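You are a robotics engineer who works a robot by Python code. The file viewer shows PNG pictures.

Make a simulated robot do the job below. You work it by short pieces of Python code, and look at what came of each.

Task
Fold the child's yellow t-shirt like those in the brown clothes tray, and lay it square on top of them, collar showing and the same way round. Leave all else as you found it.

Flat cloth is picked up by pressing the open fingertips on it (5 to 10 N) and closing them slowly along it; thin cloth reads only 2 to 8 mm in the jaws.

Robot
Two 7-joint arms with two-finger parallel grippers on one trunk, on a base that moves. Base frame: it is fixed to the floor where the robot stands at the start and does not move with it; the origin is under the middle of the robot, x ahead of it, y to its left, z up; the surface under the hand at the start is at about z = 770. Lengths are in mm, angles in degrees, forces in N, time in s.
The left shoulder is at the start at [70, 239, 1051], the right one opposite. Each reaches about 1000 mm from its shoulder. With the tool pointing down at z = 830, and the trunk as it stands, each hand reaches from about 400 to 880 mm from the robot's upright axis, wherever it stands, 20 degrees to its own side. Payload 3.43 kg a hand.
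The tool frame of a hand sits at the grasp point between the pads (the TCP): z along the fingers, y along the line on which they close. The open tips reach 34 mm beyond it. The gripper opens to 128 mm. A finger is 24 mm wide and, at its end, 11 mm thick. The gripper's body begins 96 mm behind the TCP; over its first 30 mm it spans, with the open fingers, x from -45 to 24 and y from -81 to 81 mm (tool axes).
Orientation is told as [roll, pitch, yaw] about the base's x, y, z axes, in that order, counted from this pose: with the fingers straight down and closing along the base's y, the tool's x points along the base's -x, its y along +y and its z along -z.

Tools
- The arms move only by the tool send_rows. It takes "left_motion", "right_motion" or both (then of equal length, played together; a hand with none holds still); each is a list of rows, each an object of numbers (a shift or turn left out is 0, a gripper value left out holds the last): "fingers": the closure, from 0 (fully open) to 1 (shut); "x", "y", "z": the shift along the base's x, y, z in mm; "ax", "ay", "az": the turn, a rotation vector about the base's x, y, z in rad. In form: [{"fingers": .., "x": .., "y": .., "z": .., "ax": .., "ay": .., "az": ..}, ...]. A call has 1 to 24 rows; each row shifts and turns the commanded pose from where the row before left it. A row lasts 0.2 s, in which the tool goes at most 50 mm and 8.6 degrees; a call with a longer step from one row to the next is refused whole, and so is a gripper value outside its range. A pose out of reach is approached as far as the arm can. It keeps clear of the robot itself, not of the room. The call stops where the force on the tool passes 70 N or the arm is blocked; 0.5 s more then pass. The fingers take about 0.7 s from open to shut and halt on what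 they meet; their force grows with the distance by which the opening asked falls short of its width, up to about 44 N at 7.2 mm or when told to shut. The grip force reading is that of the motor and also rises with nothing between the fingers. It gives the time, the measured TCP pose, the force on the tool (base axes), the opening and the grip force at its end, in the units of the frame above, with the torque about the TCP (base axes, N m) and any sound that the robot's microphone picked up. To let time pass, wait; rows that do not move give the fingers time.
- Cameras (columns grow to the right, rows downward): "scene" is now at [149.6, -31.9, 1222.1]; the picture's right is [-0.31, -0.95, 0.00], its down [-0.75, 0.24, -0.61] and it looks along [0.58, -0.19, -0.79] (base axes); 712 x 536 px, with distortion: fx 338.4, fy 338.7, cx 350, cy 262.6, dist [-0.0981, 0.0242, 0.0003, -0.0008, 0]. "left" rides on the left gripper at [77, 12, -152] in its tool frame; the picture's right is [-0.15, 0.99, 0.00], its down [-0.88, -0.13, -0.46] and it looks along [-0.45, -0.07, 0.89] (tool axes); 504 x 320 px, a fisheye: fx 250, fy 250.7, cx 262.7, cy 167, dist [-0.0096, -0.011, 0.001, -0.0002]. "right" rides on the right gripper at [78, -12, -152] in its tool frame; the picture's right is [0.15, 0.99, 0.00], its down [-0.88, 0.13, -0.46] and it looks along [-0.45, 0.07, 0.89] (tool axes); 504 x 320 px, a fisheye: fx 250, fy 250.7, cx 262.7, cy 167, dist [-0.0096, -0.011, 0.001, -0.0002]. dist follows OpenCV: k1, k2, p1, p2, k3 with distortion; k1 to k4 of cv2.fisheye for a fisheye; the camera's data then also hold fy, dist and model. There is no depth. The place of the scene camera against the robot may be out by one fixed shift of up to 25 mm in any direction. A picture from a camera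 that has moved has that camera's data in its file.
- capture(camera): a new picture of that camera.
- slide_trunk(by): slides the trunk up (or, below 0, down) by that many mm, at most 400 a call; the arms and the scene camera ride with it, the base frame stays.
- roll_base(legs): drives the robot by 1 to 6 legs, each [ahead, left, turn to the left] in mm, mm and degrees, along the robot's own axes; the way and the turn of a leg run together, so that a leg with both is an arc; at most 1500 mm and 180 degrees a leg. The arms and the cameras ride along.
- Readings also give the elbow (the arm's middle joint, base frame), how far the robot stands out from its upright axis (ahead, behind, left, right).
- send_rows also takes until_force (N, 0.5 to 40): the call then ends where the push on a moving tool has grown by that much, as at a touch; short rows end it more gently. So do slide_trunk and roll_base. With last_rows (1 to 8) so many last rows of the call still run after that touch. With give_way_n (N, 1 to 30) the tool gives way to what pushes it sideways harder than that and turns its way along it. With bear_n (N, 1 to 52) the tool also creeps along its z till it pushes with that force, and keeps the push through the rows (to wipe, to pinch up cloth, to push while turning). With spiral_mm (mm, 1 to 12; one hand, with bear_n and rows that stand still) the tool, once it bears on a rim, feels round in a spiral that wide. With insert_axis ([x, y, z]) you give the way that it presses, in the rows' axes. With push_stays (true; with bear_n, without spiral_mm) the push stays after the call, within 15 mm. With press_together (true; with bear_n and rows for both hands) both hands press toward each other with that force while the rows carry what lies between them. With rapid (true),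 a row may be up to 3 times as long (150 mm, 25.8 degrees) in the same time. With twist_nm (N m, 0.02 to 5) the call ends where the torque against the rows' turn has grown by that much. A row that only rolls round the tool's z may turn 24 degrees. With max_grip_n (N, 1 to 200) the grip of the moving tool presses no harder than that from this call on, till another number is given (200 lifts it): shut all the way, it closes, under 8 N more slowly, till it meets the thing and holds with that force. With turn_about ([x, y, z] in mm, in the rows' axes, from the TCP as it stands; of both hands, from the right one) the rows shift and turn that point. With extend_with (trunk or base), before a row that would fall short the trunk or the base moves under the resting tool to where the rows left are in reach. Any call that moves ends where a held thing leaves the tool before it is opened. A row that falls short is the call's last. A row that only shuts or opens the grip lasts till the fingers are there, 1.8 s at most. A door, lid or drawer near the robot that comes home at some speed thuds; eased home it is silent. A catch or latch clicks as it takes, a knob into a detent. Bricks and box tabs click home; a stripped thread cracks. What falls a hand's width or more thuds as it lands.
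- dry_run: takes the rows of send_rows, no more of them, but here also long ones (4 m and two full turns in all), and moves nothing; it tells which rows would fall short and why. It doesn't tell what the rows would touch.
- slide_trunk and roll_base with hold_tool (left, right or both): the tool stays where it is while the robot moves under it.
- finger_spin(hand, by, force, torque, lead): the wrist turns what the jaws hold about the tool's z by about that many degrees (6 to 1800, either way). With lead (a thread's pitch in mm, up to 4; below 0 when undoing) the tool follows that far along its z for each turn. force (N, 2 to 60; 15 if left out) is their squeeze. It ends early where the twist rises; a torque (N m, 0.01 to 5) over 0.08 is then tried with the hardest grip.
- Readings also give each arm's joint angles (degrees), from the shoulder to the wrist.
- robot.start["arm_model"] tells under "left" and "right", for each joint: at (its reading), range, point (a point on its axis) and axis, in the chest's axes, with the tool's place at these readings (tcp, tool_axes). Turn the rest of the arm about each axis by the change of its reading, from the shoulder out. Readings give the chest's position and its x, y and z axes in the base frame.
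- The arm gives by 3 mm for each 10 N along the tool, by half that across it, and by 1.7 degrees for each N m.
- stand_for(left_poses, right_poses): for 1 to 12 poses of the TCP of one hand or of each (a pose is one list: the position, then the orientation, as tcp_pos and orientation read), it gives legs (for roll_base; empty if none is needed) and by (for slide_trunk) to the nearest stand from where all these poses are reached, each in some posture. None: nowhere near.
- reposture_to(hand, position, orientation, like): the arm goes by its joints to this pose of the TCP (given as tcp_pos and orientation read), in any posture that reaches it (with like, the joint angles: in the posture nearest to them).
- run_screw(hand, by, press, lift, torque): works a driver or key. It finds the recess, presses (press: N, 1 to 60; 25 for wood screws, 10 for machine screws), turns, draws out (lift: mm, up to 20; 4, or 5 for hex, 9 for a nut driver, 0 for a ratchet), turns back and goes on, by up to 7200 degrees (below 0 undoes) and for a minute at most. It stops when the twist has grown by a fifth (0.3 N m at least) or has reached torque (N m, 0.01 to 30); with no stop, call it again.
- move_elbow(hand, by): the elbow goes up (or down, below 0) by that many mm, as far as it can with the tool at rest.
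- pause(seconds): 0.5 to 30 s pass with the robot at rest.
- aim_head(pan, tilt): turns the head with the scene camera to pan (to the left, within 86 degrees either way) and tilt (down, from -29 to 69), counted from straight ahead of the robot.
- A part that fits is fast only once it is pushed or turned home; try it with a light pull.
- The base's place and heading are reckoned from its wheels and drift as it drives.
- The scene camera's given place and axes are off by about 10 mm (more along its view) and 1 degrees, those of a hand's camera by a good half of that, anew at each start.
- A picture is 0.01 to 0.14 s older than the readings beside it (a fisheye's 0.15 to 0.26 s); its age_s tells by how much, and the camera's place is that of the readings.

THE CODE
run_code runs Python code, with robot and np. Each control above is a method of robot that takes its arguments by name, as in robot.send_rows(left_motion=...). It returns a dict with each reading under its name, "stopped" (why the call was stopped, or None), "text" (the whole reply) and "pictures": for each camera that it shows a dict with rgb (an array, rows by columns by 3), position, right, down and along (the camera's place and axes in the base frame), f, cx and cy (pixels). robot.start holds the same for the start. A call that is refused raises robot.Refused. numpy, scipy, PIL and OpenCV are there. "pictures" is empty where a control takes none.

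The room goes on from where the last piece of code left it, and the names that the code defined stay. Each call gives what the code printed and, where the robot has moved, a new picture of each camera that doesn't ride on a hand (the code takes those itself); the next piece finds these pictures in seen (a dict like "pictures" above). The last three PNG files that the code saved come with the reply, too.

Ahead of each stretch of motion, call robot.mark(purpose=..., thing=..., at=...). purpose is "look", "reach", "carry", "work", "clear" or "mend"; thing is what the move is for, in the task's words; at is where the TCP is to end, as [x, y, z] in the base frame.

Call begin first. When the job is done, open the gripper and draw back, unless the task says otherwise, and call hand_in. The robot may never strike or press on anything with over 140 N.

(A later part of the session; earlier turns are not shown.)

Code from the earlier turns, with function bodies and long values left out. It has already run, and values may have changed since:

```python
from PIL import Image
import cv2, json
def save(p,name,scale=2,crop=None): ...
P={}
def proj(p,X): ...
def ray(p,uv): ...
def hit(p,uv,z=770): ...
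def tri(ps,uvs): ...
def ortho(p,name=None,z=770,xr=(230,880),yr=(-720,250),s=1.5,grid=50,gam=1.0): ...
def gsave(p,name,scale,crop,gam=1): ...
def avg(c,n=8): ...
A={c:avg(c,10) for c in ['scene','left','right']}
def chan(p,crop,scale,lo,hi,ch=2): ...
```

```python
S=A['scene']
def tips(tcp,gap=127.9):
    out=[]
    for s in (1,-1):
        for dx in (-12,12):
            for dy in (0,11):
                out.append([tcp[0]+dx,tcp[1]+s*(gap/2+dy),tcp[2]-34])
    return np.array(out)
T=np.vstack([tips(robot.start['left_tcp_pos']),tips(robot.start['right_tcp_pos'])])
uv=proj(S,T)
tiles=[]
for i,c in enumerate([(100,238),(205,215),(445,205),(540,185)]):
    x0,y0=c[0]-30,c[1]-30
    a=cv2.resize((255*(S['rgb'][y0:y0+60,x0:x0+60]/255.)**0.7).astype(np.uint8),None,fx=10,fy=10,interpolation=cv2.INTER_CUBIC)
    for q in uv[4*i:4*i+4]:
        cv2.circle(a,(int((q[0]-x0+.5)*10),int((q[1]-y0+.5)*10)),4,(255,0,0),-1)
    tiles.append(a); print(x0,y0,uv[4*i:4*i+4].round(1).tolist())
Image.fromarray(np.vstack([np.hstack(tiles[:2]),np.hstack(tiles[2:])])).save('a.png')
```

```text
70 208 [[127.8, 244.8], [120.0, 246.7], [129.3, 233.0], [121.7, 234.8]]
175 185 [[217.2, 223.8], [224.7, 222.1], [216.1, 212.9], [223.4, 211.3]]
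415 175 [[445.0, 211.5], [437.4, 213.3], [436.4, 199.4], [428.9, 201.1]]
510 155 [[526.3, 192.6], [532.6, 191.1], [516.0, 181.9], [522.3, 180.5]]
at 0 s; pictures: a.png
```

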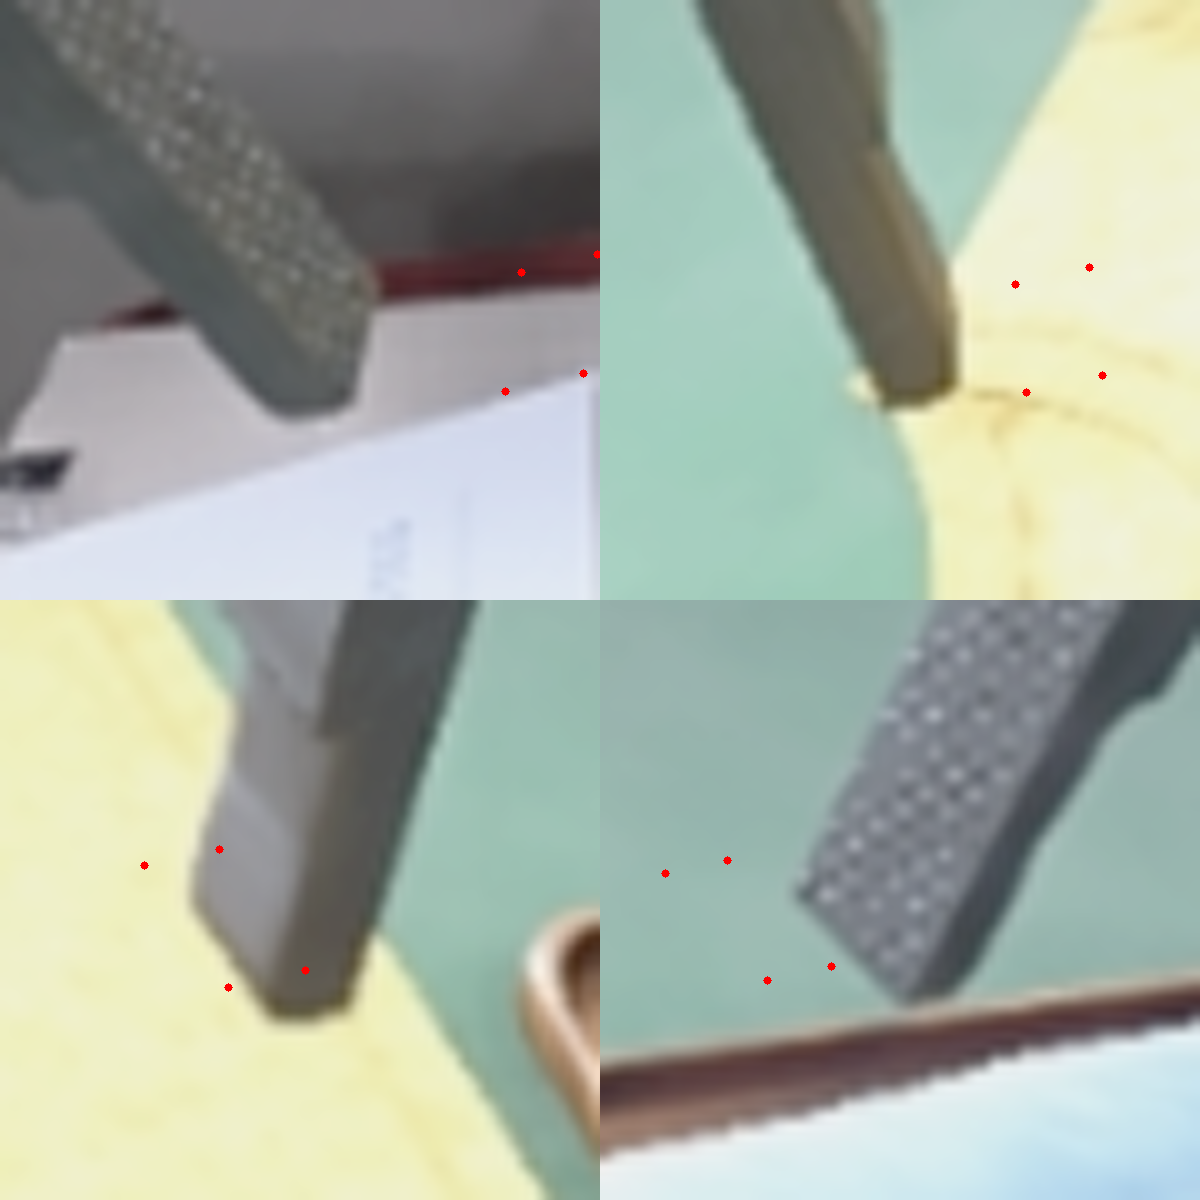

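```python
from scipy.optimize import least_squares
from scipy.spatial.transform import Rotation as Rot
def o2uv(p,c,r): return proj(p,[880-r/1.5,250-c/1.5,770])
obs={'scene':dict(nct=(211,497),nap=(501,699),nsb=(521,756),nst=(372,839),nh=(920,724),fh=(957,193),nss=(268,640),bc1=(1440,645),bc2=(1428,820),bnl=(1050,857),bnr=(1398,875),bneck=(1317,722)),
'left':dict(nct=(244,489),nap=(517,675),nsb=(540,733),nh=(917,697),fh=(950,201),nss=(300,622)),
'right':dict(nct=(252,480),nap=(527,665),nsb=(544,721),nst=(406,797),nh=(917,687),nss=(310,612),bc1=(1386,628),bc2=(1377,797),bnl=(1012,835),bnr=(1337,857),bneck=(1262,707))}
obs={c:{k:o2uv(P[c],*v) for k,v in d.items()} for c,d in obs.items()}
names=list(obs['scene'])
fo=[(0,(104.7,248)),(2,(107.3,236.5)),(1,(97,249.5)),(4,(202.7,225.5)),(5,(210.5,223.7)),(8,(449.5,215.3)),(9,(441.7,216.9)),(11,(433.5,204.5)),(12,(540,195)),(14,(529,183.8)),(13,(546,193.7))]
def adj(p,d):
    # d: shift (camera axes) and rotation vector (camera axes)
    B=np.stack([p['right'],p['down'],p['along']],1); q=dict(p)
    q['position']=p['position']+B@d[:3]; B2=B@Rot.from_rotvec(d[3:]).as_matrix()
    q['right'],q['down'],q['along']=B2.T; return q
cams=['scene','left','right']
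X0=np.array([hit(P['scene'],obs['scene'][k],810 if k[0]=='b' else 772)[0] for k in names])
def res(v):
    D=v[:18].reshape(3,6); X=v[19:].reshape(-1,3); zt=v[18]; r=[]
    Q={c:adj(P[c],D[i]) for i,c in enumerate(cams)}
    for c in cams:
        for k,u in obs[c].items(): r+=list((proj(Q[c],X[names.index(k)])-u)/1.0)
    for i,u in fo: r+=list((proj(Q['scene'],T[i])-u)/0.7)
    r+=list(D[0,:3]/20)+list(D[0,3:]/0.017)
    for i in (1,2): r+=list(D[i,:3]/4)+list(D[i,3:]/0.008)
    for k in ('nct','nap','nst','nh','fh','nss'): r.append((X[names.index(k),2]-zt)/2)
    r.append((zt-773)/5)
    return np.array(r)
s=least_squares(res,np.r_[np.zeros(18),772,X0.ravel()])
D=s.x[:18].reshape(3,6); print(D.round(4), s.x[18], np.sqrt(np.mean(s.fun**2)))
for k,x in zip(names,s.x[19:].reshape(-1,3)): print(k,x.round(1))
CAL={c:D[i] for i,c in enumerate(cams)}
def cal(p,c): return adj(p,CAL[c])
ortho(cal(A['scene'],'scene'),'a.png',z=773)
ortho(cal(A['right'],'right'),'b.png',z=812,xr=(250,600),yr=(-720,-330),s=3)
ortho(cal(A['scene'],'scene'),'c.png',z=812,xr=(250,600),yr=(-720,-330),s=3)
```

```text
[[ 7.52700e+00 -1.09127e+01  4.02866e+01 -3.30000e-03 -4.60000e-03
  -1.00000e-02]
 [-1.76600e-01 -1.03360e+00 -8.69000e-02  1.80000e-03  2.90000e-03
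  -2.90000e-03]
 [ 1.10970e+00 -3.65390e+00 -3.29580e+00  5.50000e-03  6.20000e-03
  -3.70000e-03]] 768.4872009209325 0.5084862048067209
nct [552.8  87.8 768.3]
nap [429.  -96.5 767.4]
nsb [ 391.3 -109.5  769.8]
nst [339.3 -16.  768.3]
nh [ 415.5 -360.3  769. ]
fh [ 746.5 -379.5  769.1]
nss [464.   50.3 768.1]
bc1 [ 445.2 -637.2  803.3]
bc2 [ 343.9 -633.1  802.7]
bnl [ 319.7 -413.5  802.6]
bnr [ 308.3 -600.2  813.5]
bneck [ 396.3 -558.4  809.5]
at 0 s; pictures: a.png, b.png, c.png
```

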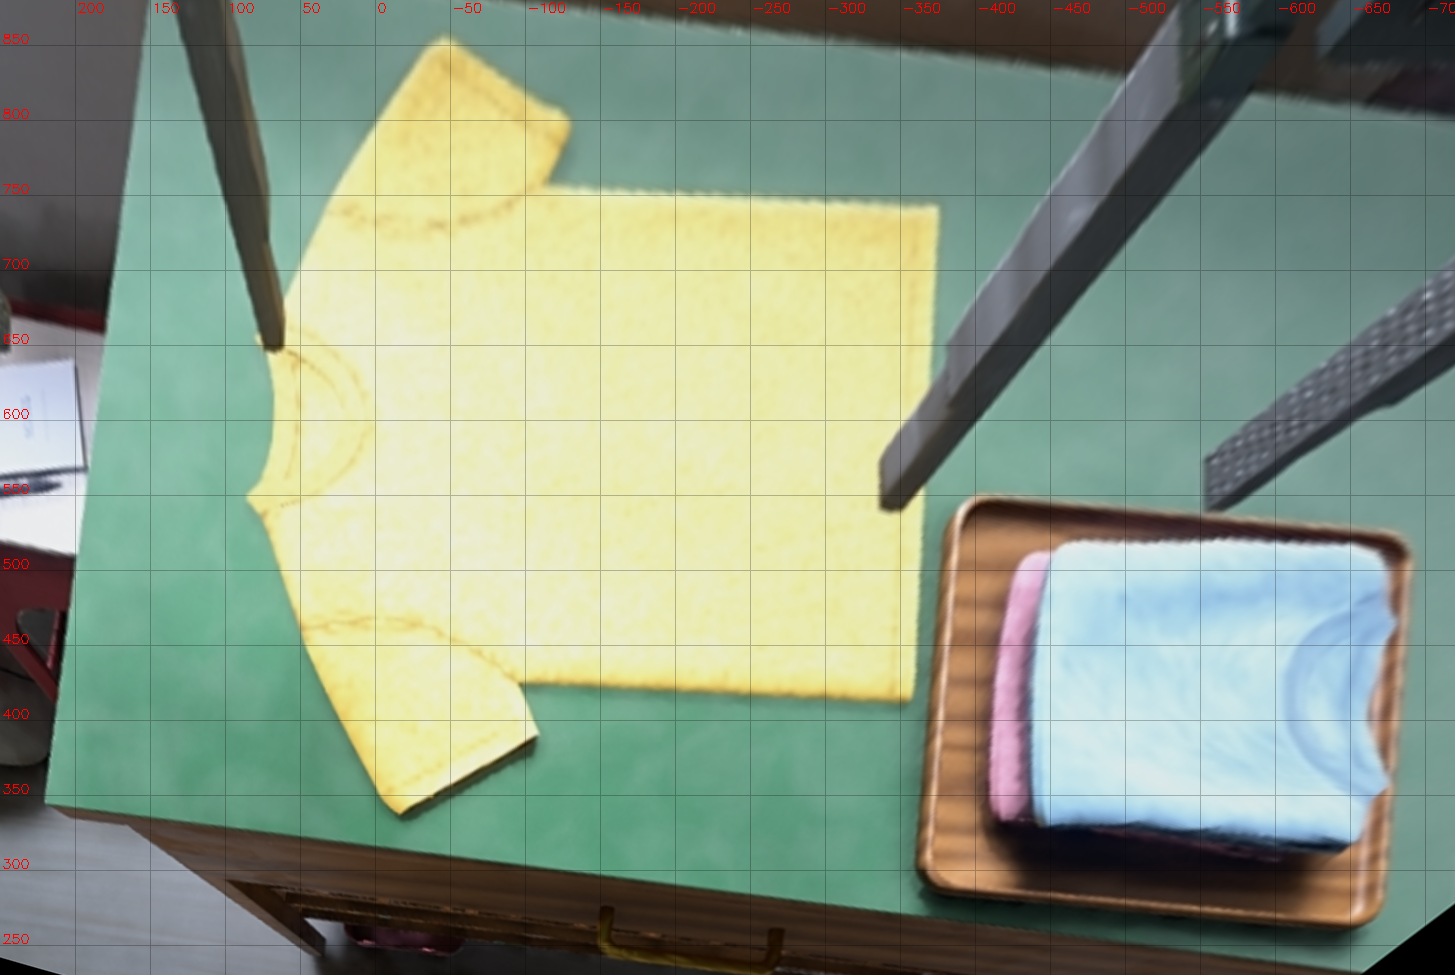

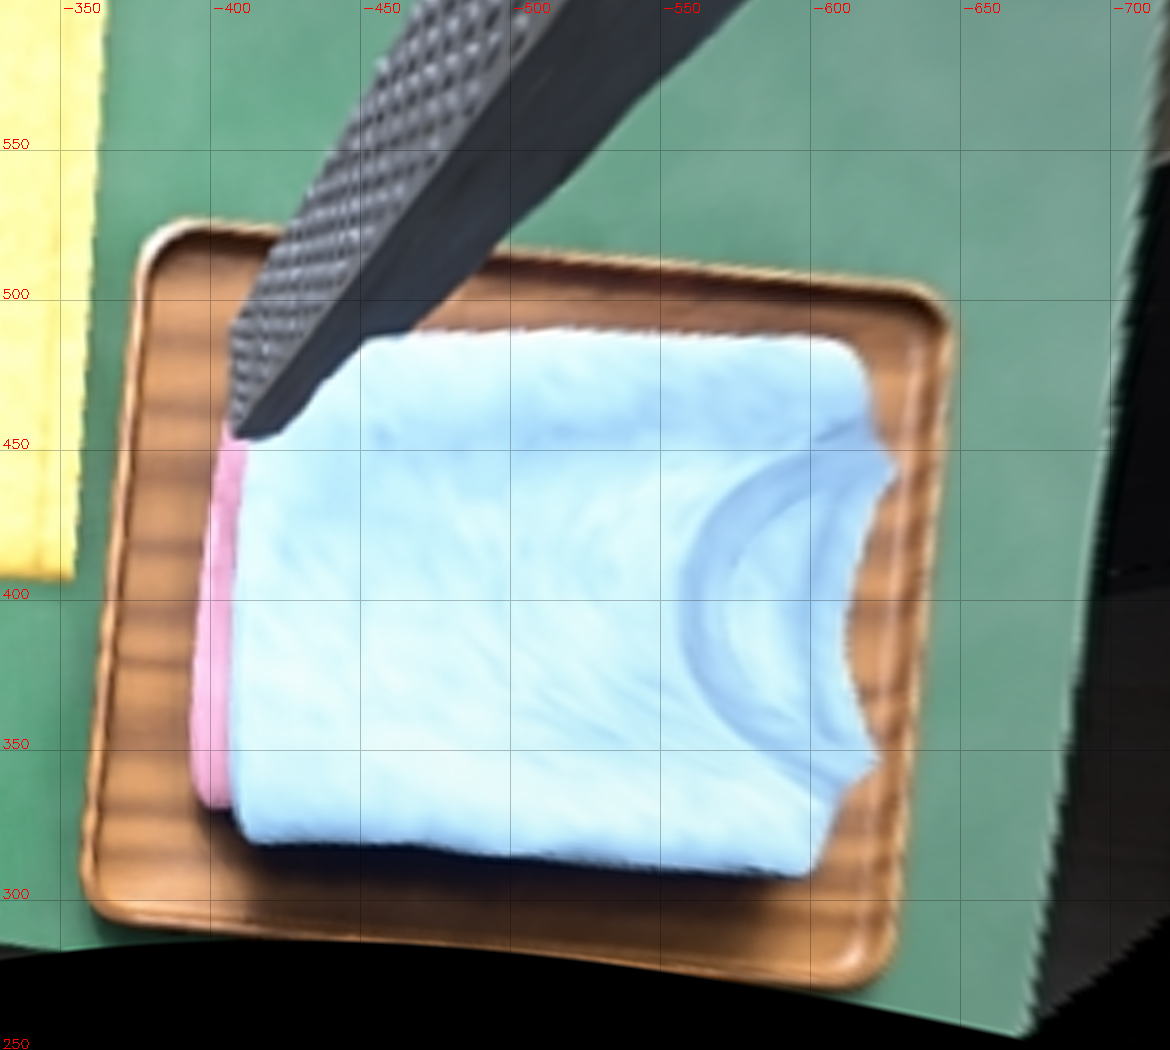

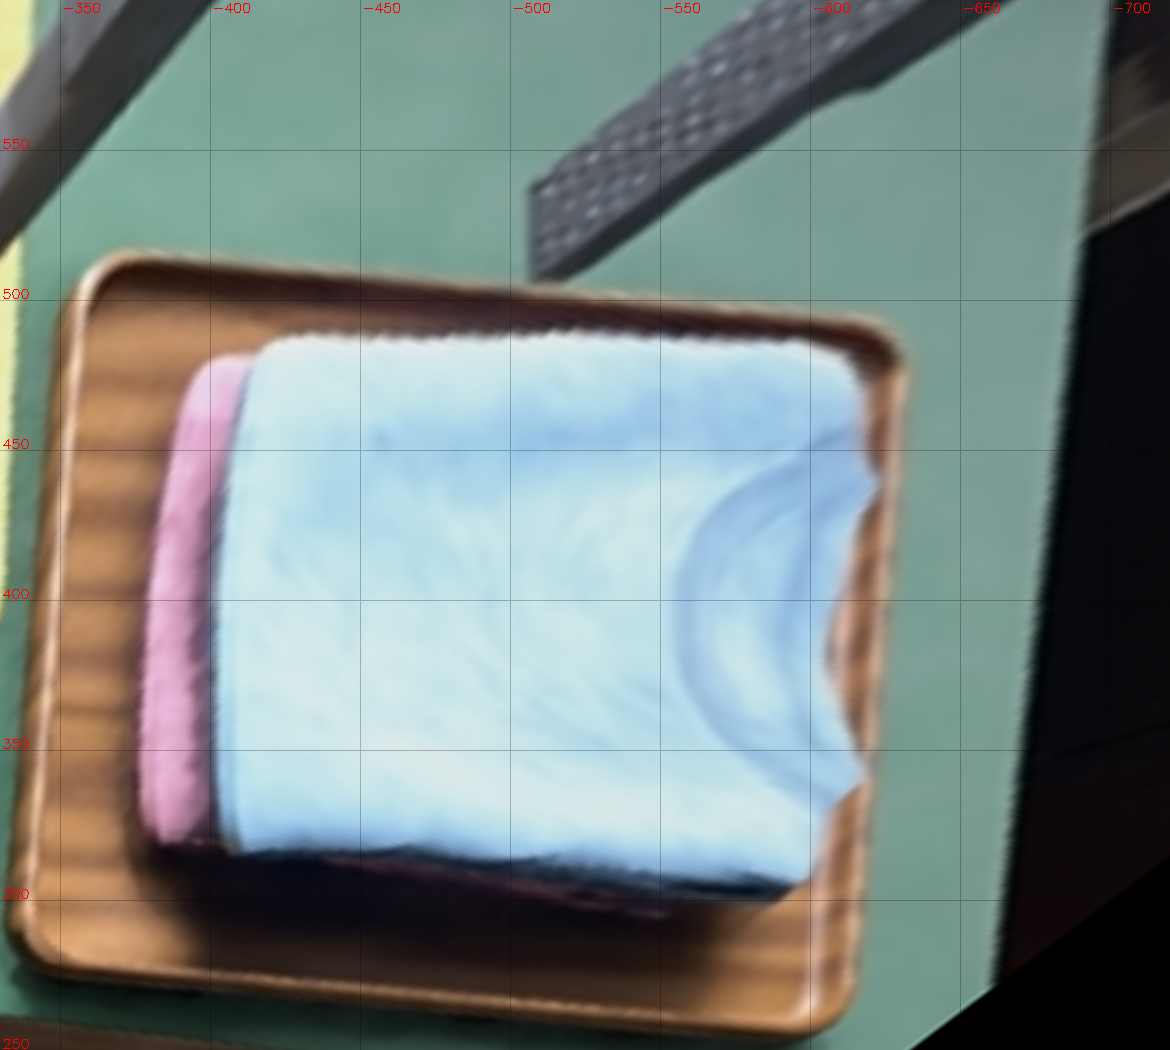

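```python
R0=np.diag([-1.,1,-1])
def Rof(o): return Rot.from_euler('xyz',o,degrees=True)
def Rl(yaw,lean=0,dirdeg=0):
    # yaw, then swing the fingers by lean degrees so that they point toward heading dirdeg
    a=np.radians(dirdeg); ax=np.array([np.sin(a),-np.cos(a),0])
    return Rot.from_rotvec(ax*np.radians(lean))*Rot.from_euler('z',yaw,degrees=True)
def zdir(R): return R.apply([0,0,-1.])
def tcp_of(tip,R): return np.asarray(tip,float)-34*zdir(R)
ST=dict(robot.start)
def cur(h): return np.array(ST[h+'_tcp_pos'],float),Rof(ST[h+'_orientation'])
def tip(h):
    p,R=cur(h); return p+34*zdir(R)
def clo(g): return float(np.clip(1-g/128.,0,1))
def torows(p,R,seq):
    rows=[]
    for q,Q,f in seq:
        d=np.asarray(q)-p; w=(Q*R.inv()).as_rotvec()
        r=dict(x=float(d[0]),y=float(d[1]),z=float(d[2]),ax=float(w[0]),ay=float(w[1]),az=float(w[2]))
        if f is not None: r['fingers']=float(f)
        rows.append(r); p,R=np.asarray(q,float),Q
    return rows
def show(r):
    for k in ('time','left_tcp_pos','left_orientation','left_ft_force','left_finger_gap','left_grip_force','right_tcp_pos','right_orientation','right_ft_force','right_finger_gap','right_grip_force','stopped'):
        print(k,r.get(k),end='; ')
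    print()
H0=np.array([581,-370.]); U=np.array([0.053,0.9986]); W=np.array([0.9986,-0.053])
def sp(s,t,z,H=H0): return np.r_[H+s*U+t*W,z]
ZT=768
def flip_keys(s):
    H1=H0+np.array([0,45])
    out=[]
    for t,h,lean,H in [(88,0,0,H0),(100,180,8,H0),(150,375,22,H1),(185,375,25,H1),(110,320,27,H1),(-40,170,32,H1),(-190,15,38,H1)]:
        R=Rl(-93,lean,-3); out.append((tcp_of(sp(s,t,ZT+h,H),R),R,None))
    return out
L=torows(*cur('left'),flip_keys(402)); Rr=torows(*cur('right'),flip_keys(22))
print([k[0].round() for k in flip_keys(402)])
print(robot.dry_run(left_motion=L,right_motion=Rr)['text'])
```

```text
[array([690.,  27., 802.]), array([697.,  26., 982.]), array([ 739.,   69., 1175.]), array([ 773.,   67., 1174.]), array([ 697.,   71., 1118.]), array([544.,  80., 967.]), array([392.,  88., 810.])]
left hand would fall short: row 7 (row 7: joint 4 at its end (1 is at the shoulder); short by 120.0 mm and 3.0 degrees; the last pose is in reach with the trunk moved by 200.0 mm; with extend_with the robot looks for a place from which the rows are in reach)
right hand would fall short: row 7 (row 7: joint 4 at its end (1 is at the shoulder); short by 177.0 mm and 5.0 degrees; the last pose is in reach with the trunk moved by 250.0 mm; with extend_with the robot looks for a place from which the rows are in reach)
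at 0 s; pictures: scene
```

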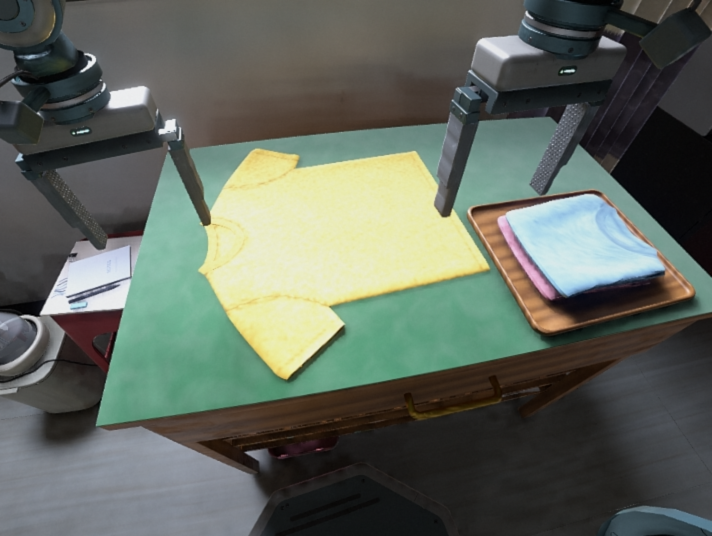

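```python
def pose6(p,R): return [float(v) for v in np.r_[p,R.as_euler('xyz',degrees=True)]]
def fk_(s,tend,lend):
    H1=H0+np.array([0,45]); out=[]
    for t,h,lean,H in [(88,0,0,H0),(100,180,8,H0),(tend+385,375,25,H1),(tend+300,320,25,H1),(tend+150,170,min(25,lend+5),H1),(tend,15,lend,H1)]:
        R=Rl(-93,lean,-3); out.append((tcp_of(sp(s,t,ZT+h,H),R),R,None))
    return out
for tend,lend in [(-150,35),(-150,25),(-150,15),(-130,20),(-130,10),(-110,20)]:
    kl,kr=fk_(402,tend,lend),fk_(22,tend,lend)
    print(tend,lend,robot.dry_run(left_motion=torows(*cur('left'),kl),right_motion=torows(*cur('right'),kr))['text'])
    Rv=Rl(-93)
    r=robot.stand_for(left_poses=[pose6(*k[:2]) for k in kl]+[pose6(sp(380,tend+310,802),Rv)],right_poses=[pose6(*k[:2]) for k in kr]+[pose6(sp(65,tend+240,802),Rv)])
    print('   ',r['text'] if isinstance(r,dict) else r)
```

```text
-150 35 left hand would fall short: row 6 (row 6: joint 4 at its end (1 is at the shoulder); short by 54.0 mm and 3.0 degrees; the last pose is in reach with the trunk moved by 150.0 mm; with extend_with the robot looks for a place from which the rows are in reach)
right hand would fall short: row 6 (row 6: joint 4 at its end (1 is at the shoulder); short by 112.0 mm and 5.0 degrees; the last pose is in reach with the trunk moved by 200.0 mm; with extend_with the robot looks for a place from which the rows are in reach)
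    legs: [[0.0, -150.0, 0.0]]
by: 200.0
-150 25 left hand would fall short: row 6 (row 6: joint 4 at its end (1 is at the shoulder); short by 6.0 mm and 0.0 degrees; the last pose is in reach with the trunk moved by 50.0 mm; with extend_with the robot looks for a place from which the rows are in reach)
right hand would fall short: row 6 (row 6: joint 4 at its end (1 is at the shoulder); short by 82.0 mm and 0.0 degrees; the last pose is in reach with the trunk moved by 200.0 mm; with extend_with the robot looks for a place from which the rows are in reach)
    legs: [[0.0, -150.0, 0.0]]
by: 200.0
-150 15 right hand would fall short: row 6 (row 6: joint 4 at its end (1 is at the shoulder); short by 23.0 mm and 0.0 degrees; the last pose is in reach with the trunk moved by -100.0 mm; with extend_with the robot looks for a place from which the rows are in reach)
    legs: [[0.0, -75.0, 0.0]]
by: 100.0
-130 20 left hand would fall short: row 3 (row 3: the arm is stretched; short by 5.0 mm and 0.0 degrees; another posture of the arm reaches the last pose; with extend_with the robot looks for a place from which the rows are in reach)
right hand would fall short: row 6 (row 6: joint 4 at its end (1 is at the shoulder); short by 29.0 mm and 0.0 degrees; the last pose is in reach with the trunk moved by 100.0 mm; with extend_with the robot looks for a place from which the rows are in reach)
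    legs: [[0.0, -150.0, 0.0]]
by: 100.0
-130 10 left hand would fall short: row 3 (row 3: the arm is stretched; short by 5.0 mm and 0.0 degrees; another posture of the arm reaches the last pose; with extend_with the robot looks for a place from which the rows are in reach)
    legs: [[0.0, -150.0, 0.0]]
by: 100.0
-110 20 left hand would fall short: row 3 (row 3: the arm is stretched; short by 35.0 mm and 2.0 degrees; another posture of the arm reaches the last pose; with extend_with the robot looks for a place from which the rows are in reach)
    legs: None
by: None
at 0 s; pictures: scene
```

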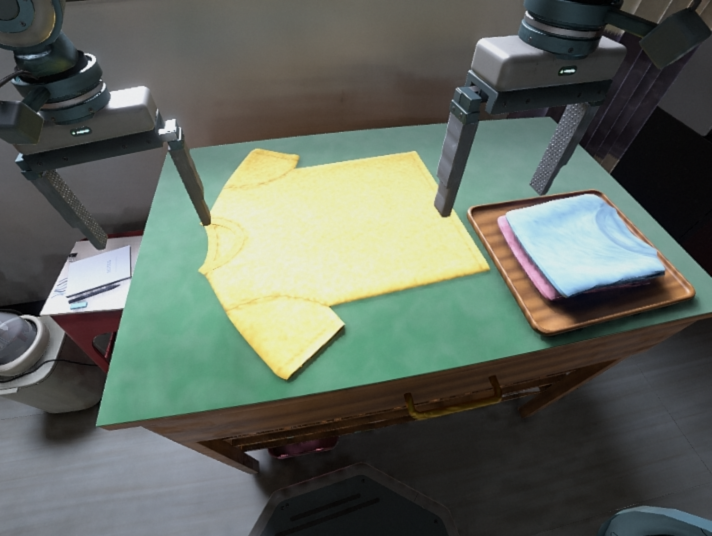

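```python
robot.mark(purpose="reach",thing="yellow t-shirt",at=[690,27,830])
r=robot.roll_base(legs=[[0,-150,0]]); ST.update(r); print(r['text'])
r=robot.slide_trunk(by=200,hold_tool="both"); ST.update(r); print(r['text'])
def snap(c,n=4): return cal(avg(c,n),c)
S1=snap('scene'); ortho(S1,'a.png',z=769)
```

```text
time: 1.8
left_tcp_pos: [547.6, -40.3, 907.7]
left_orientation: [0.1, 0.1, -0.1]
left_ft_force: [-0.6, 0.2, 0.3]
left_moment: [-0.05, -0.1, 0.0]
left_finger_gap: 127.9
left_grip_force: 0.1
left_joint angles: [97.7, 31.0, -85.1, 109.6, 99.1, -96.1, 79.4]
left_elbow: [451.0, 284.0, 1105.0]
right_tcp_pos: [421.6, -457.8, 958.6]
right_orientation: [0.0, 0.2, -0.2]
right_ft_force: [0.9, -0.3, -0.7]
right_moment: [0.03, 0.17, 0.01]
right_finger_gap: 127.9
right_grip_force: 0.0
right_joint angles: [113.6, 63.3, -91.0, 131.3, -68.7, 98.0, -110.5]
right_elbow: [272.0, -756.0, 1139.0]
trunk travel left (down, up): [-531.0, 409.0]
robot x, y, heading: [-2.3, -149.0, -0.3]
stands out: [590.0, 300.0, 500.0, 680.0]
chest position: [3.9, -149.5, 1050.3]
chest axes: [[1.0, -0.0021, -0.0037], [0.0021, 1.0, 0.0015], [0.0037, -0.0016, 1.0]]
head pan, tilt: [-18.0, 51.9]
time: 5.2
left_tcp_pos: [547.5, -39.7, 906.8]
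left_orientation: [0.0, 0.1, -0.1]
left_ft_force: [-0.5, 0.2, 0.4]
left_moment: [-0.05, -0.09, 0.01]
left_finger_gap: 127.9
left_grip_force: 0.0
left_joint angles: [81.2, 31.0, -94.6, 109.3, 79.7, -83.9, 79.2]
left_elbow: [450.0, 283.0, 1186.0]
right_tcp_pos: [422.1, -457.2, 957.9]
right_orientation: [-0.1, 0.2, -0.2]
right_ft_force: [0.2, -0.5, -0.3]
right_moment: [0.09, 0.02, 0.01]
right_finger_gap: 127.9
right_grip_force: 0.0
right_joint angles: [92.5, 64.5, -103.3, 135.7, -97.3, 81.6, -108.3]
right_elbow: [282.0, -761.0, 1250.0]
trunk travel left (down, up): [-731.0, 209.0]
robot x, y, heading: [-2.3, -148.9, -0.3]
stands out: [590.0, 300.0, 500.0, 680.0]
chest position: [4.6, -148.9, 1247.7]
chest axes: [[1.0, -0.0018, -0.0037], [0.0018, 1.0, 0.0009], [0.0037, -0.0009, 1.0]]
head pan, tilt: [-18.0, 51.9]
at 5 s; pictures: scene, a.png
```

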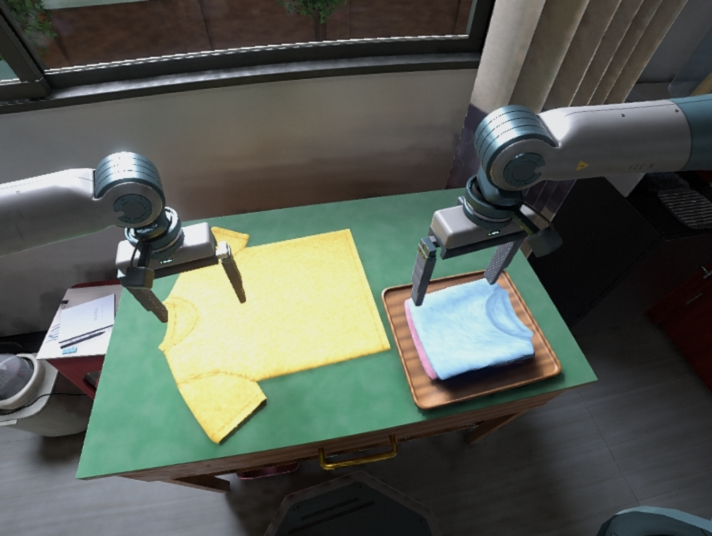

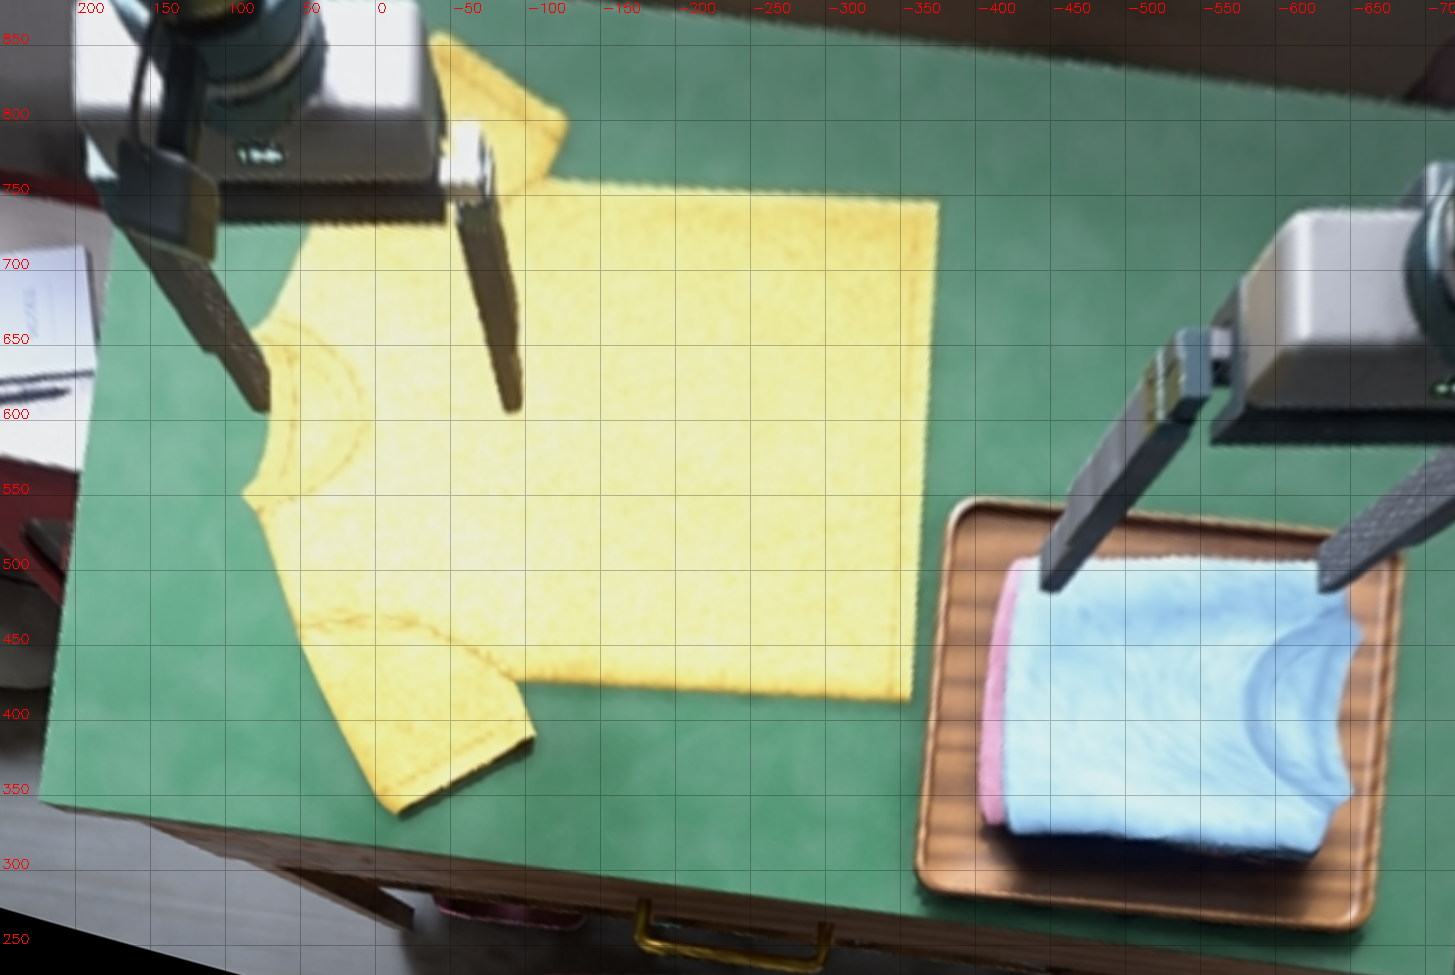

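```python
from scipy.interpolate import PchipInterpolator
from scipy.spatial.transform import RotationSpline, Slerp
def ease(n,a=0.25):
    t=(np.arange(n)+.5)/n; v=np.minimum(1,np.minimum(t,1-t)/a+0.15); c=np.cumsum(v); return c/c[-1]
def plan(keys,vmax=40,wmax=8.2,n=None,a=0.2):
    # keys: {hand:[(tip position, rotation, closure or None),...]}, same count for both hands
    K={}
    for h,ks in keys.items():
        K[h]=[(tip(h),cur(h)[1],clo(ST[h+'_finger_gap']))]+list(ks)
    m=len(next(iter(K.values())))
    seg=[max(max(np.linalg.norm(np.asarray(k[i+1][0])-k[i][0])/vmax,np.degrees((k[i+1][1]*k[i][1].inv()).magnitude())/wmax,0.05) for k in K.values()) for i in range(m-1)]
    tt=np.r_[0,np.cumsum(seg)]; n=n or max(2,int(np.ceil(tt[-1])))
    while True:
        ts=np.minimum(ease(n,a)*tt[-1],tt[-1]); out={}; ok=True
        for h,k in K.items():
            pp=PchipInterpolator(tt,np.array([x[0] for x in k],float))(ts)
            RR=Slerp(tt,Rot.concatenate([x[1] for x in k]))(ts)
            fi=[i for i,x in enumerate(k) if x[2] is not None]
            ff=np.interp(ts,tt[fi],[k[i][2] for i in fi]) if len(fi)>1 else [None]*n
            rows=torows(*cur(h),[(tcp_of(pp[i],RR[i]),RR[i],ff[i]) for i in range(n)])
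            for r in rows:
                if np.linalg.norm([r['x'],r['y'],r['z']])>min(49,vmax*1.15) or np.degrees(np.linalg.norm([r['ax'],r['ay'],r['az']]))>8.5: ok=False
            out[h+'_motion']=rows
        if ok: return out
        n+=1
def send(m,**kw):
    n=len(next(iter(m.values()))); r=None
    nch=int(np.ceil(n/24)); step=int(np.ceil(n/nch))
    for i in range(0,n,step):
        r=robot.send_rows(**{k:v[i:i+step] for k,v in m.items()},**kw); ST.update(r)
        if r['stopped']: break
    show(r); return r
def dry(m):
    n=len(next(iter(m.values()))); k=int(np.ceil(n/24))
    mm={}
    for h,rows in m.items():
        o=[]
        for i in range(0,n,k):
            g=rows[i:i+k]; R=Rot.identity()
            for r in g: R=Rot.from_rotvec([r['ax'],r['ay'],r['az']])*R
            w=R.as_rotvec(); o.append(dict(x=sum(r['x'] for r in g),y=sum(r['y'] for r in g),z=sum(r['z'] for r in g),ax=w[0],ay=w[1],az=w[2]))
        mm[h]=o
    t=robot.dry_run(**mm)['text']; print(n,'rows:',t); return t
H0=np.array([580,-367.])
Rv=Rl(-93); g=clo(50)
m=plan({'left':[(sp(402,88,790,H0),Rv,g)],'right':[(sp(22,88,790,H0),Rv,g)]})
t=dry(m)
```

```text
13 rows: every row is in reach
at 5 s; pictures: scene
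```

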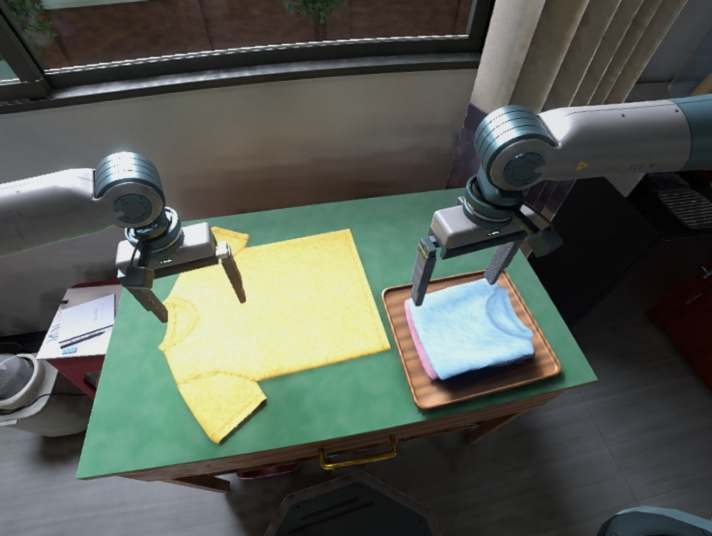

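```python
robot.mark(purpose="reach",thing="yellow t-shirt, far fold line at shoulder and hem",at=[689,30,804])
r=send(m); print(r['left_joint angles'],r['right_joint angles'])
def hands(name='h.png',gam=1.5):
    global HL,HR
    HL=snap('left',2); HR=snap('right',2)
    a=np.vstack([HL['rgb'],HR['rgb']]); save({'rgb':(255*(a/255.)**gam).astype(np.uint8)},name,2)
hands()
a=ortho(HL,None,z=770,xr=(590,790),yr=(-90,110),s=3); b=ortho(HR,None,z=770,xr=(570,770),yr=(-470,-270),s=3)
Image.fromarray(np.hstack([a,b])).save('a.png')
```

```text
time 9.4; left_tcp_pos [688.3, 29.9, 825.9]; left_orientation [0.0, -0.1, -93.0]; left_ft_force [-0.4, 0.0, -0.3]; left_finger_gap 49.0; left_grip_force 0.0; right_tcp_pos [667.9, -348.9, 826.5]; right_orientation [-0.1, -0.1, -93.0]; right_ft_force [0.0, -0.3, -1.2]; right_finger_gap 49.0; right_grip_force 0.1; stopped None; 
[78.3, 27.6, -99.4, 76.7, 82.9, -73.1, -41.9] [78.0, 31.4, -99.0, 82.1, -98.7, 73.6, -34.3]
at 9 s; pictures: scene, h.png, a.png
```

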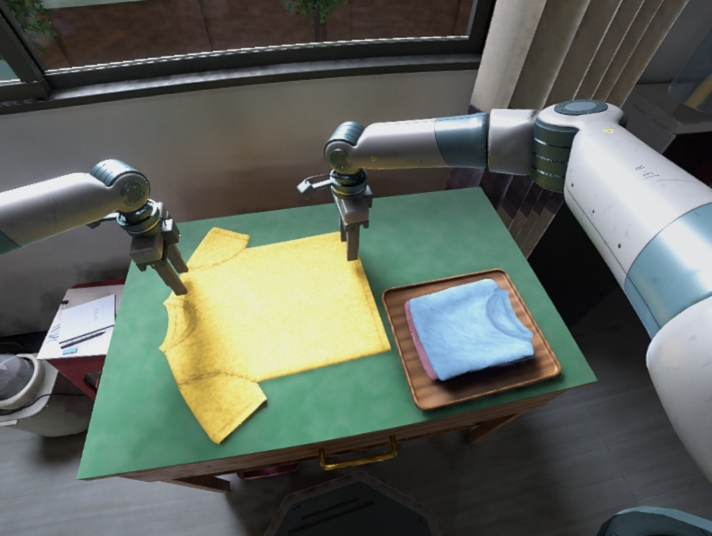

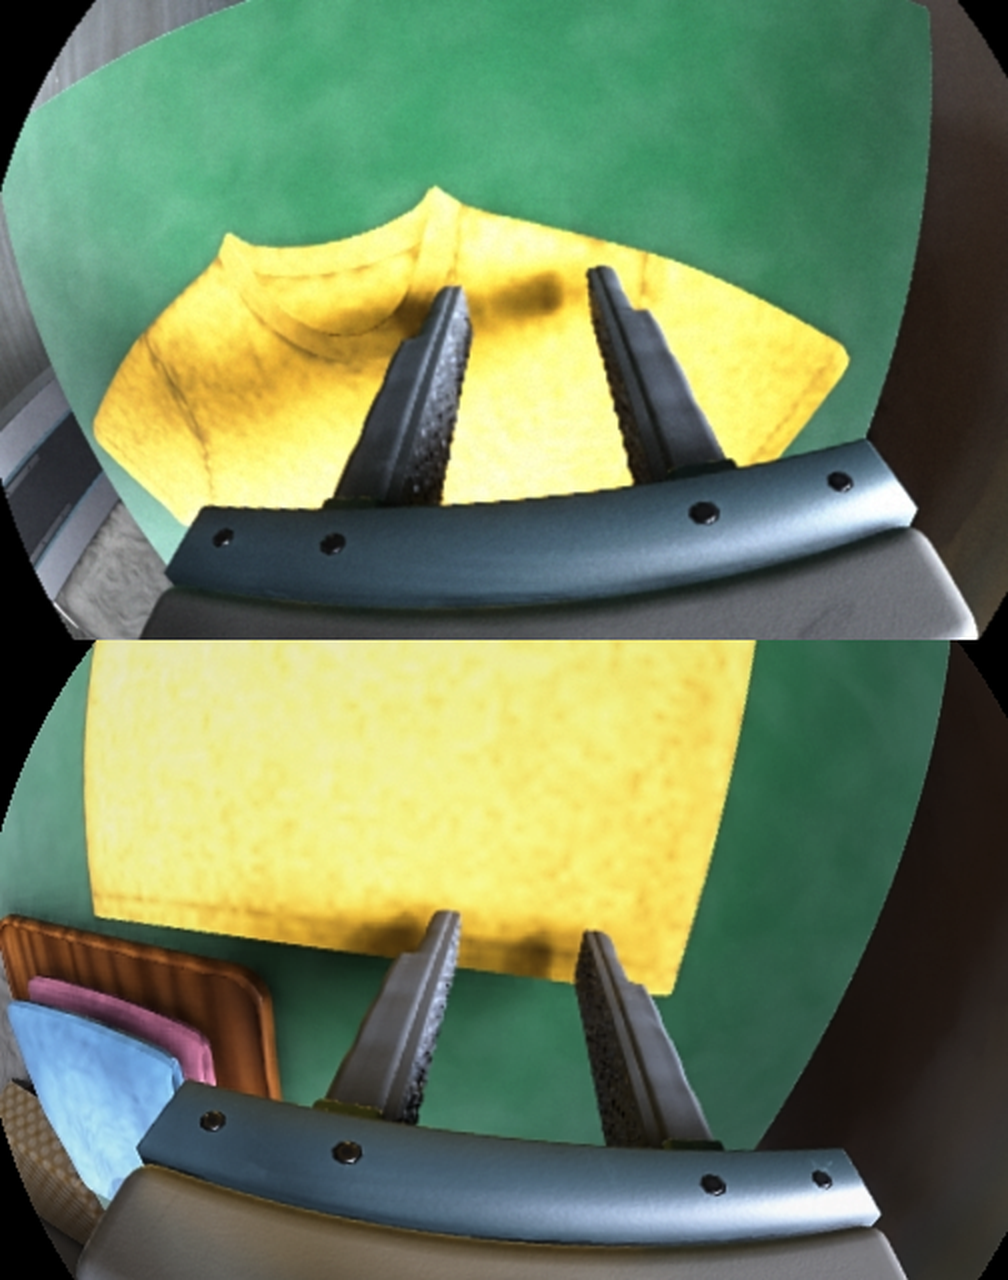

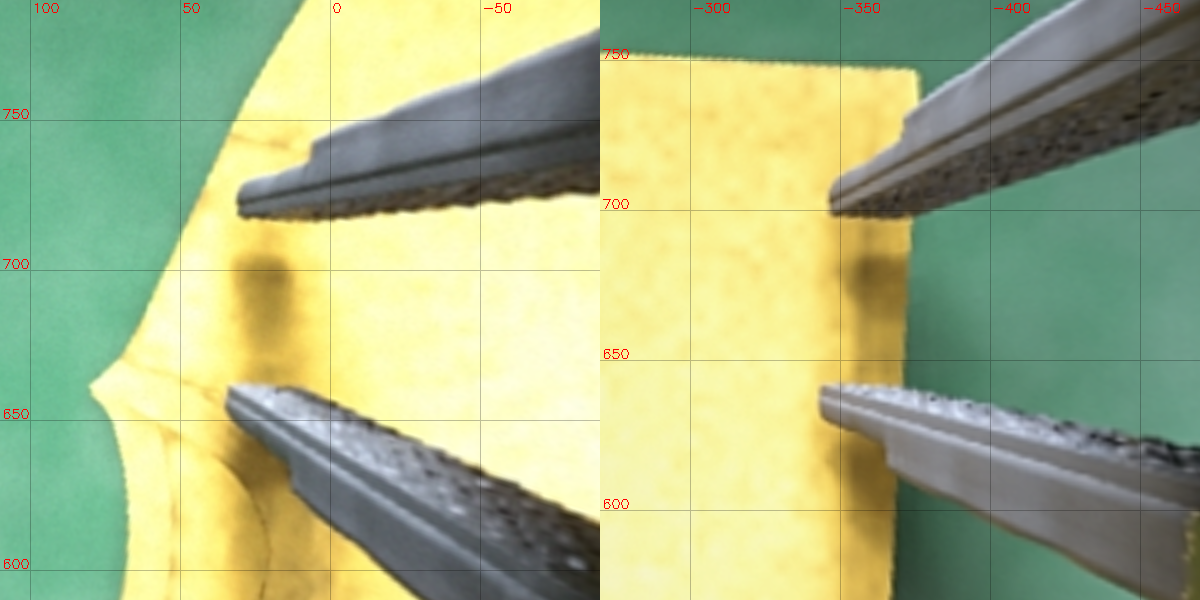

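```python
r=robot.send_rows(left_motion=[dict(x=2,z=-10),dict(z=-5)],right_motion=[dict(x=1.5,z=-10),dict(z=-5.5)]); ST.update(r); show(r)
r=robot.send_rows(left_motion=[{}]*5,right_motion=[{}]*5,bear_n=7); ST.update(r); print(r['text'])
```

```text
time 10.2; left_tcp_pos [689.6, 30.1, 811.2]; left_orientation [-0.1, -0.1, -93.0]; left_ft_force [-0.7, -0.2, -0.1]; left_finger_gap 49.0; left_grip_force 0.2; right_tcp_pos [669.4, -349.4, 811.2]; right_orientation [-0.2, -0.2, -93.0]; right_ft_force [1.1, 0.9, 0.2]; right_finger_gap 49.0; right_grip_force 0.1; stopped None; 
time: 11.6
left_tcp_pos: [689.7, 30.1, 806.8]
left_orientation: [0.0, -0.1, -93.0]
left_ft_force: [-1.2, 1.8, 7.8]
left_mean force: [-0.69, 0.92, 4.47]
left_moment: [-0.01, -0.02, 0.01]
left_finger_gap: 49.0
left_grip_force: 0.2
left_joint angles: [76.5, 26.6, -99.4, 74.1, 82.1, -71.9, -43.1]
left_elbow: [456.1, 254.0, 1153.0]
right_tcp_pos: [669.3, -348.7, 807.4]
right_orientation: [-0.1, -0.3, -93.0]
right_ft_force: [-1.0, -1.0, 7.1]
right_mean force: [-0.2, -0.28, 4.48]
right_moment: [-0.08, 0.14, 0.02]
right_finger_gap: 49.0
right_grip_force: 0.0
right_joint angles: [76.3, 30.4, -99.3, 79.6, -99.4, 72.2, -35.3]
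right_elbow: [443.0, -577.0, 1154.0]
left joints allow a turn about the tool's z of: [120.0, -220.0]
right joints allow a turn about the tool's z of: [210.0, -130.0]
trunk travel left (down, up): [-731.0, 209.0]
robot x, y, heading: [-2.3, -148.9, -0.3]
stands out: [760.0, 300.0, 480.0, 510.0]
chest position: [4.2, -147.9, 1250.6]
chest axes: [[1.0, -0.0017, -0.0033], [0.0017, 1.0, 0.0], [0.0033, 0.0, 1.0]]
head pan, tilt: [-18.0, 51.9]
at 12 s; pictures: scene
```

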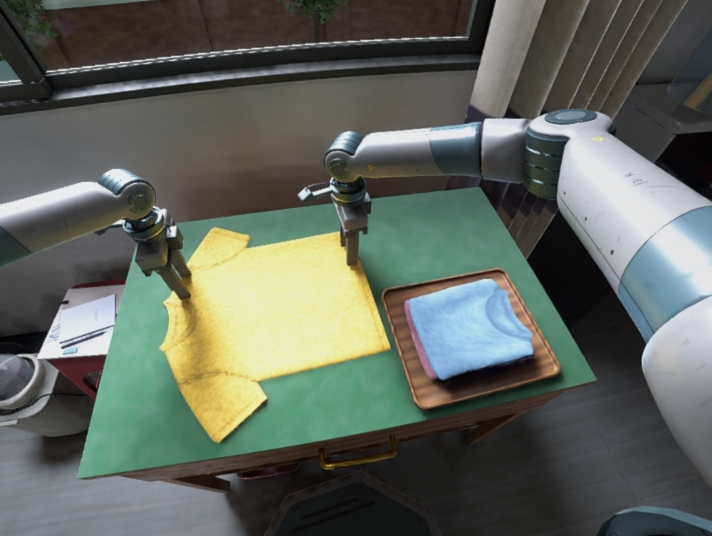

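```python
def closing(g0,n=9): return [dict(fingers=float(f)) for f in np.linspace(clo(g0),1,n+1)[1:]]+[dict(fingers=1.0)]
r=robot.send_rows(left_motion=closing(49),right_motion=closing(49),bear_n=7); ST.update(r); show(r)
hands()
```

```text
time 15.2; left_tcp_pos [691.0, 29.3, 807.3]; left_orientation [-0.2, -0.3, -93.0]; left_ft_force [-1.0, 0.3, 2.0]; left_finger_gap 5.3; left_grip_force 4.3; right_tcp_pos [669.8, -348.2, 808.0]; right_orientation [0.3, 0.1, -93.1]; right_ft_force [0.5, -0.4, 1.3]; right_finger_gap 6.0; right_grip_force 2.8; stopped stopped in row 8 (right hand): the held thing left the tool; the commanded pose is now the measured one;
at 15 s; pictures: scene, h.png
```

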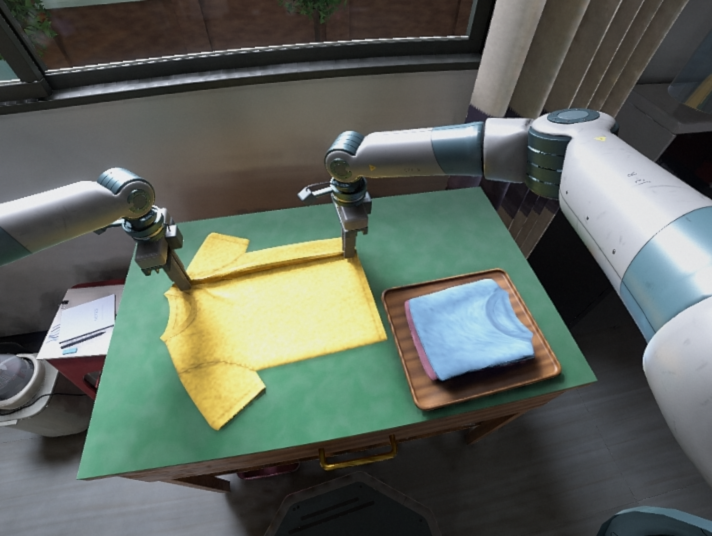

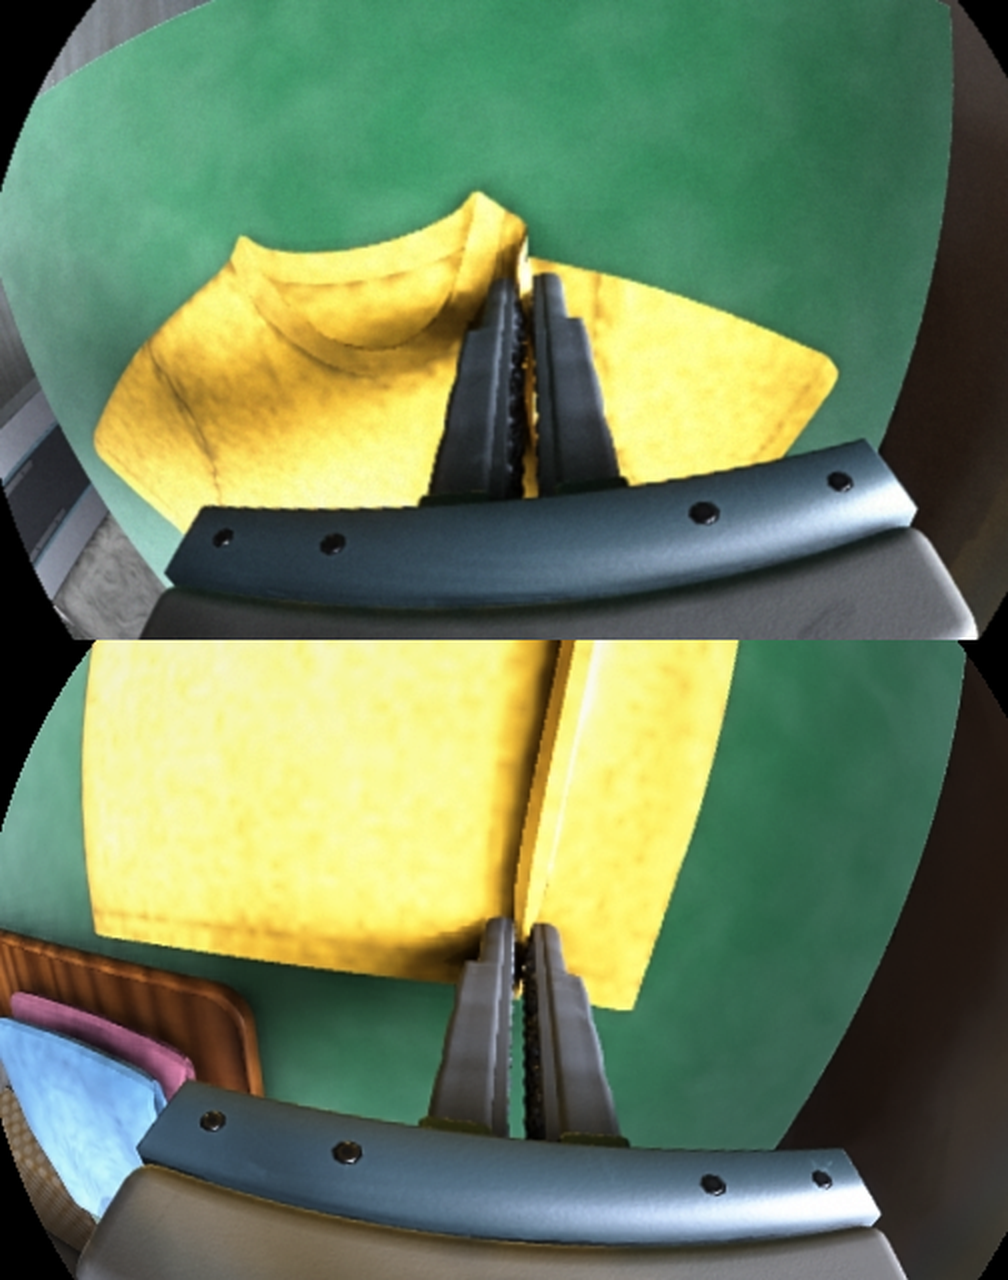

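```python
r=robot.send_rows(left_motion=[dict(fingers=1.0)],right_motion=[dict(fingers=1.0)]); ST.update(r); show(r)
print(tip('left'),tip('right'))
```

```text
time 15.8; left_tcp_pos [691.0, 29.5, 807.2]; left_orientation [-0.3, -0.4, -93.0]; left_ft_force [-0.9, 0.1, 2.2]; left_finger_gap 3.8; left_grip_force 43.8; right_tcp_pos [669.6, -348.5, 807.9]; right_orientation [0.2, 0.1, -93.1]; right_ft_force [0.9, 0.3, 1.1]; right_finger_gap 3.1; right_grip_force 43.8; stopped None; 
[690.80979876  29.27228269 773.20129461] [ 669.72171756 -348.44716422  773.90025892]
at 16 s; pictures: scene
```

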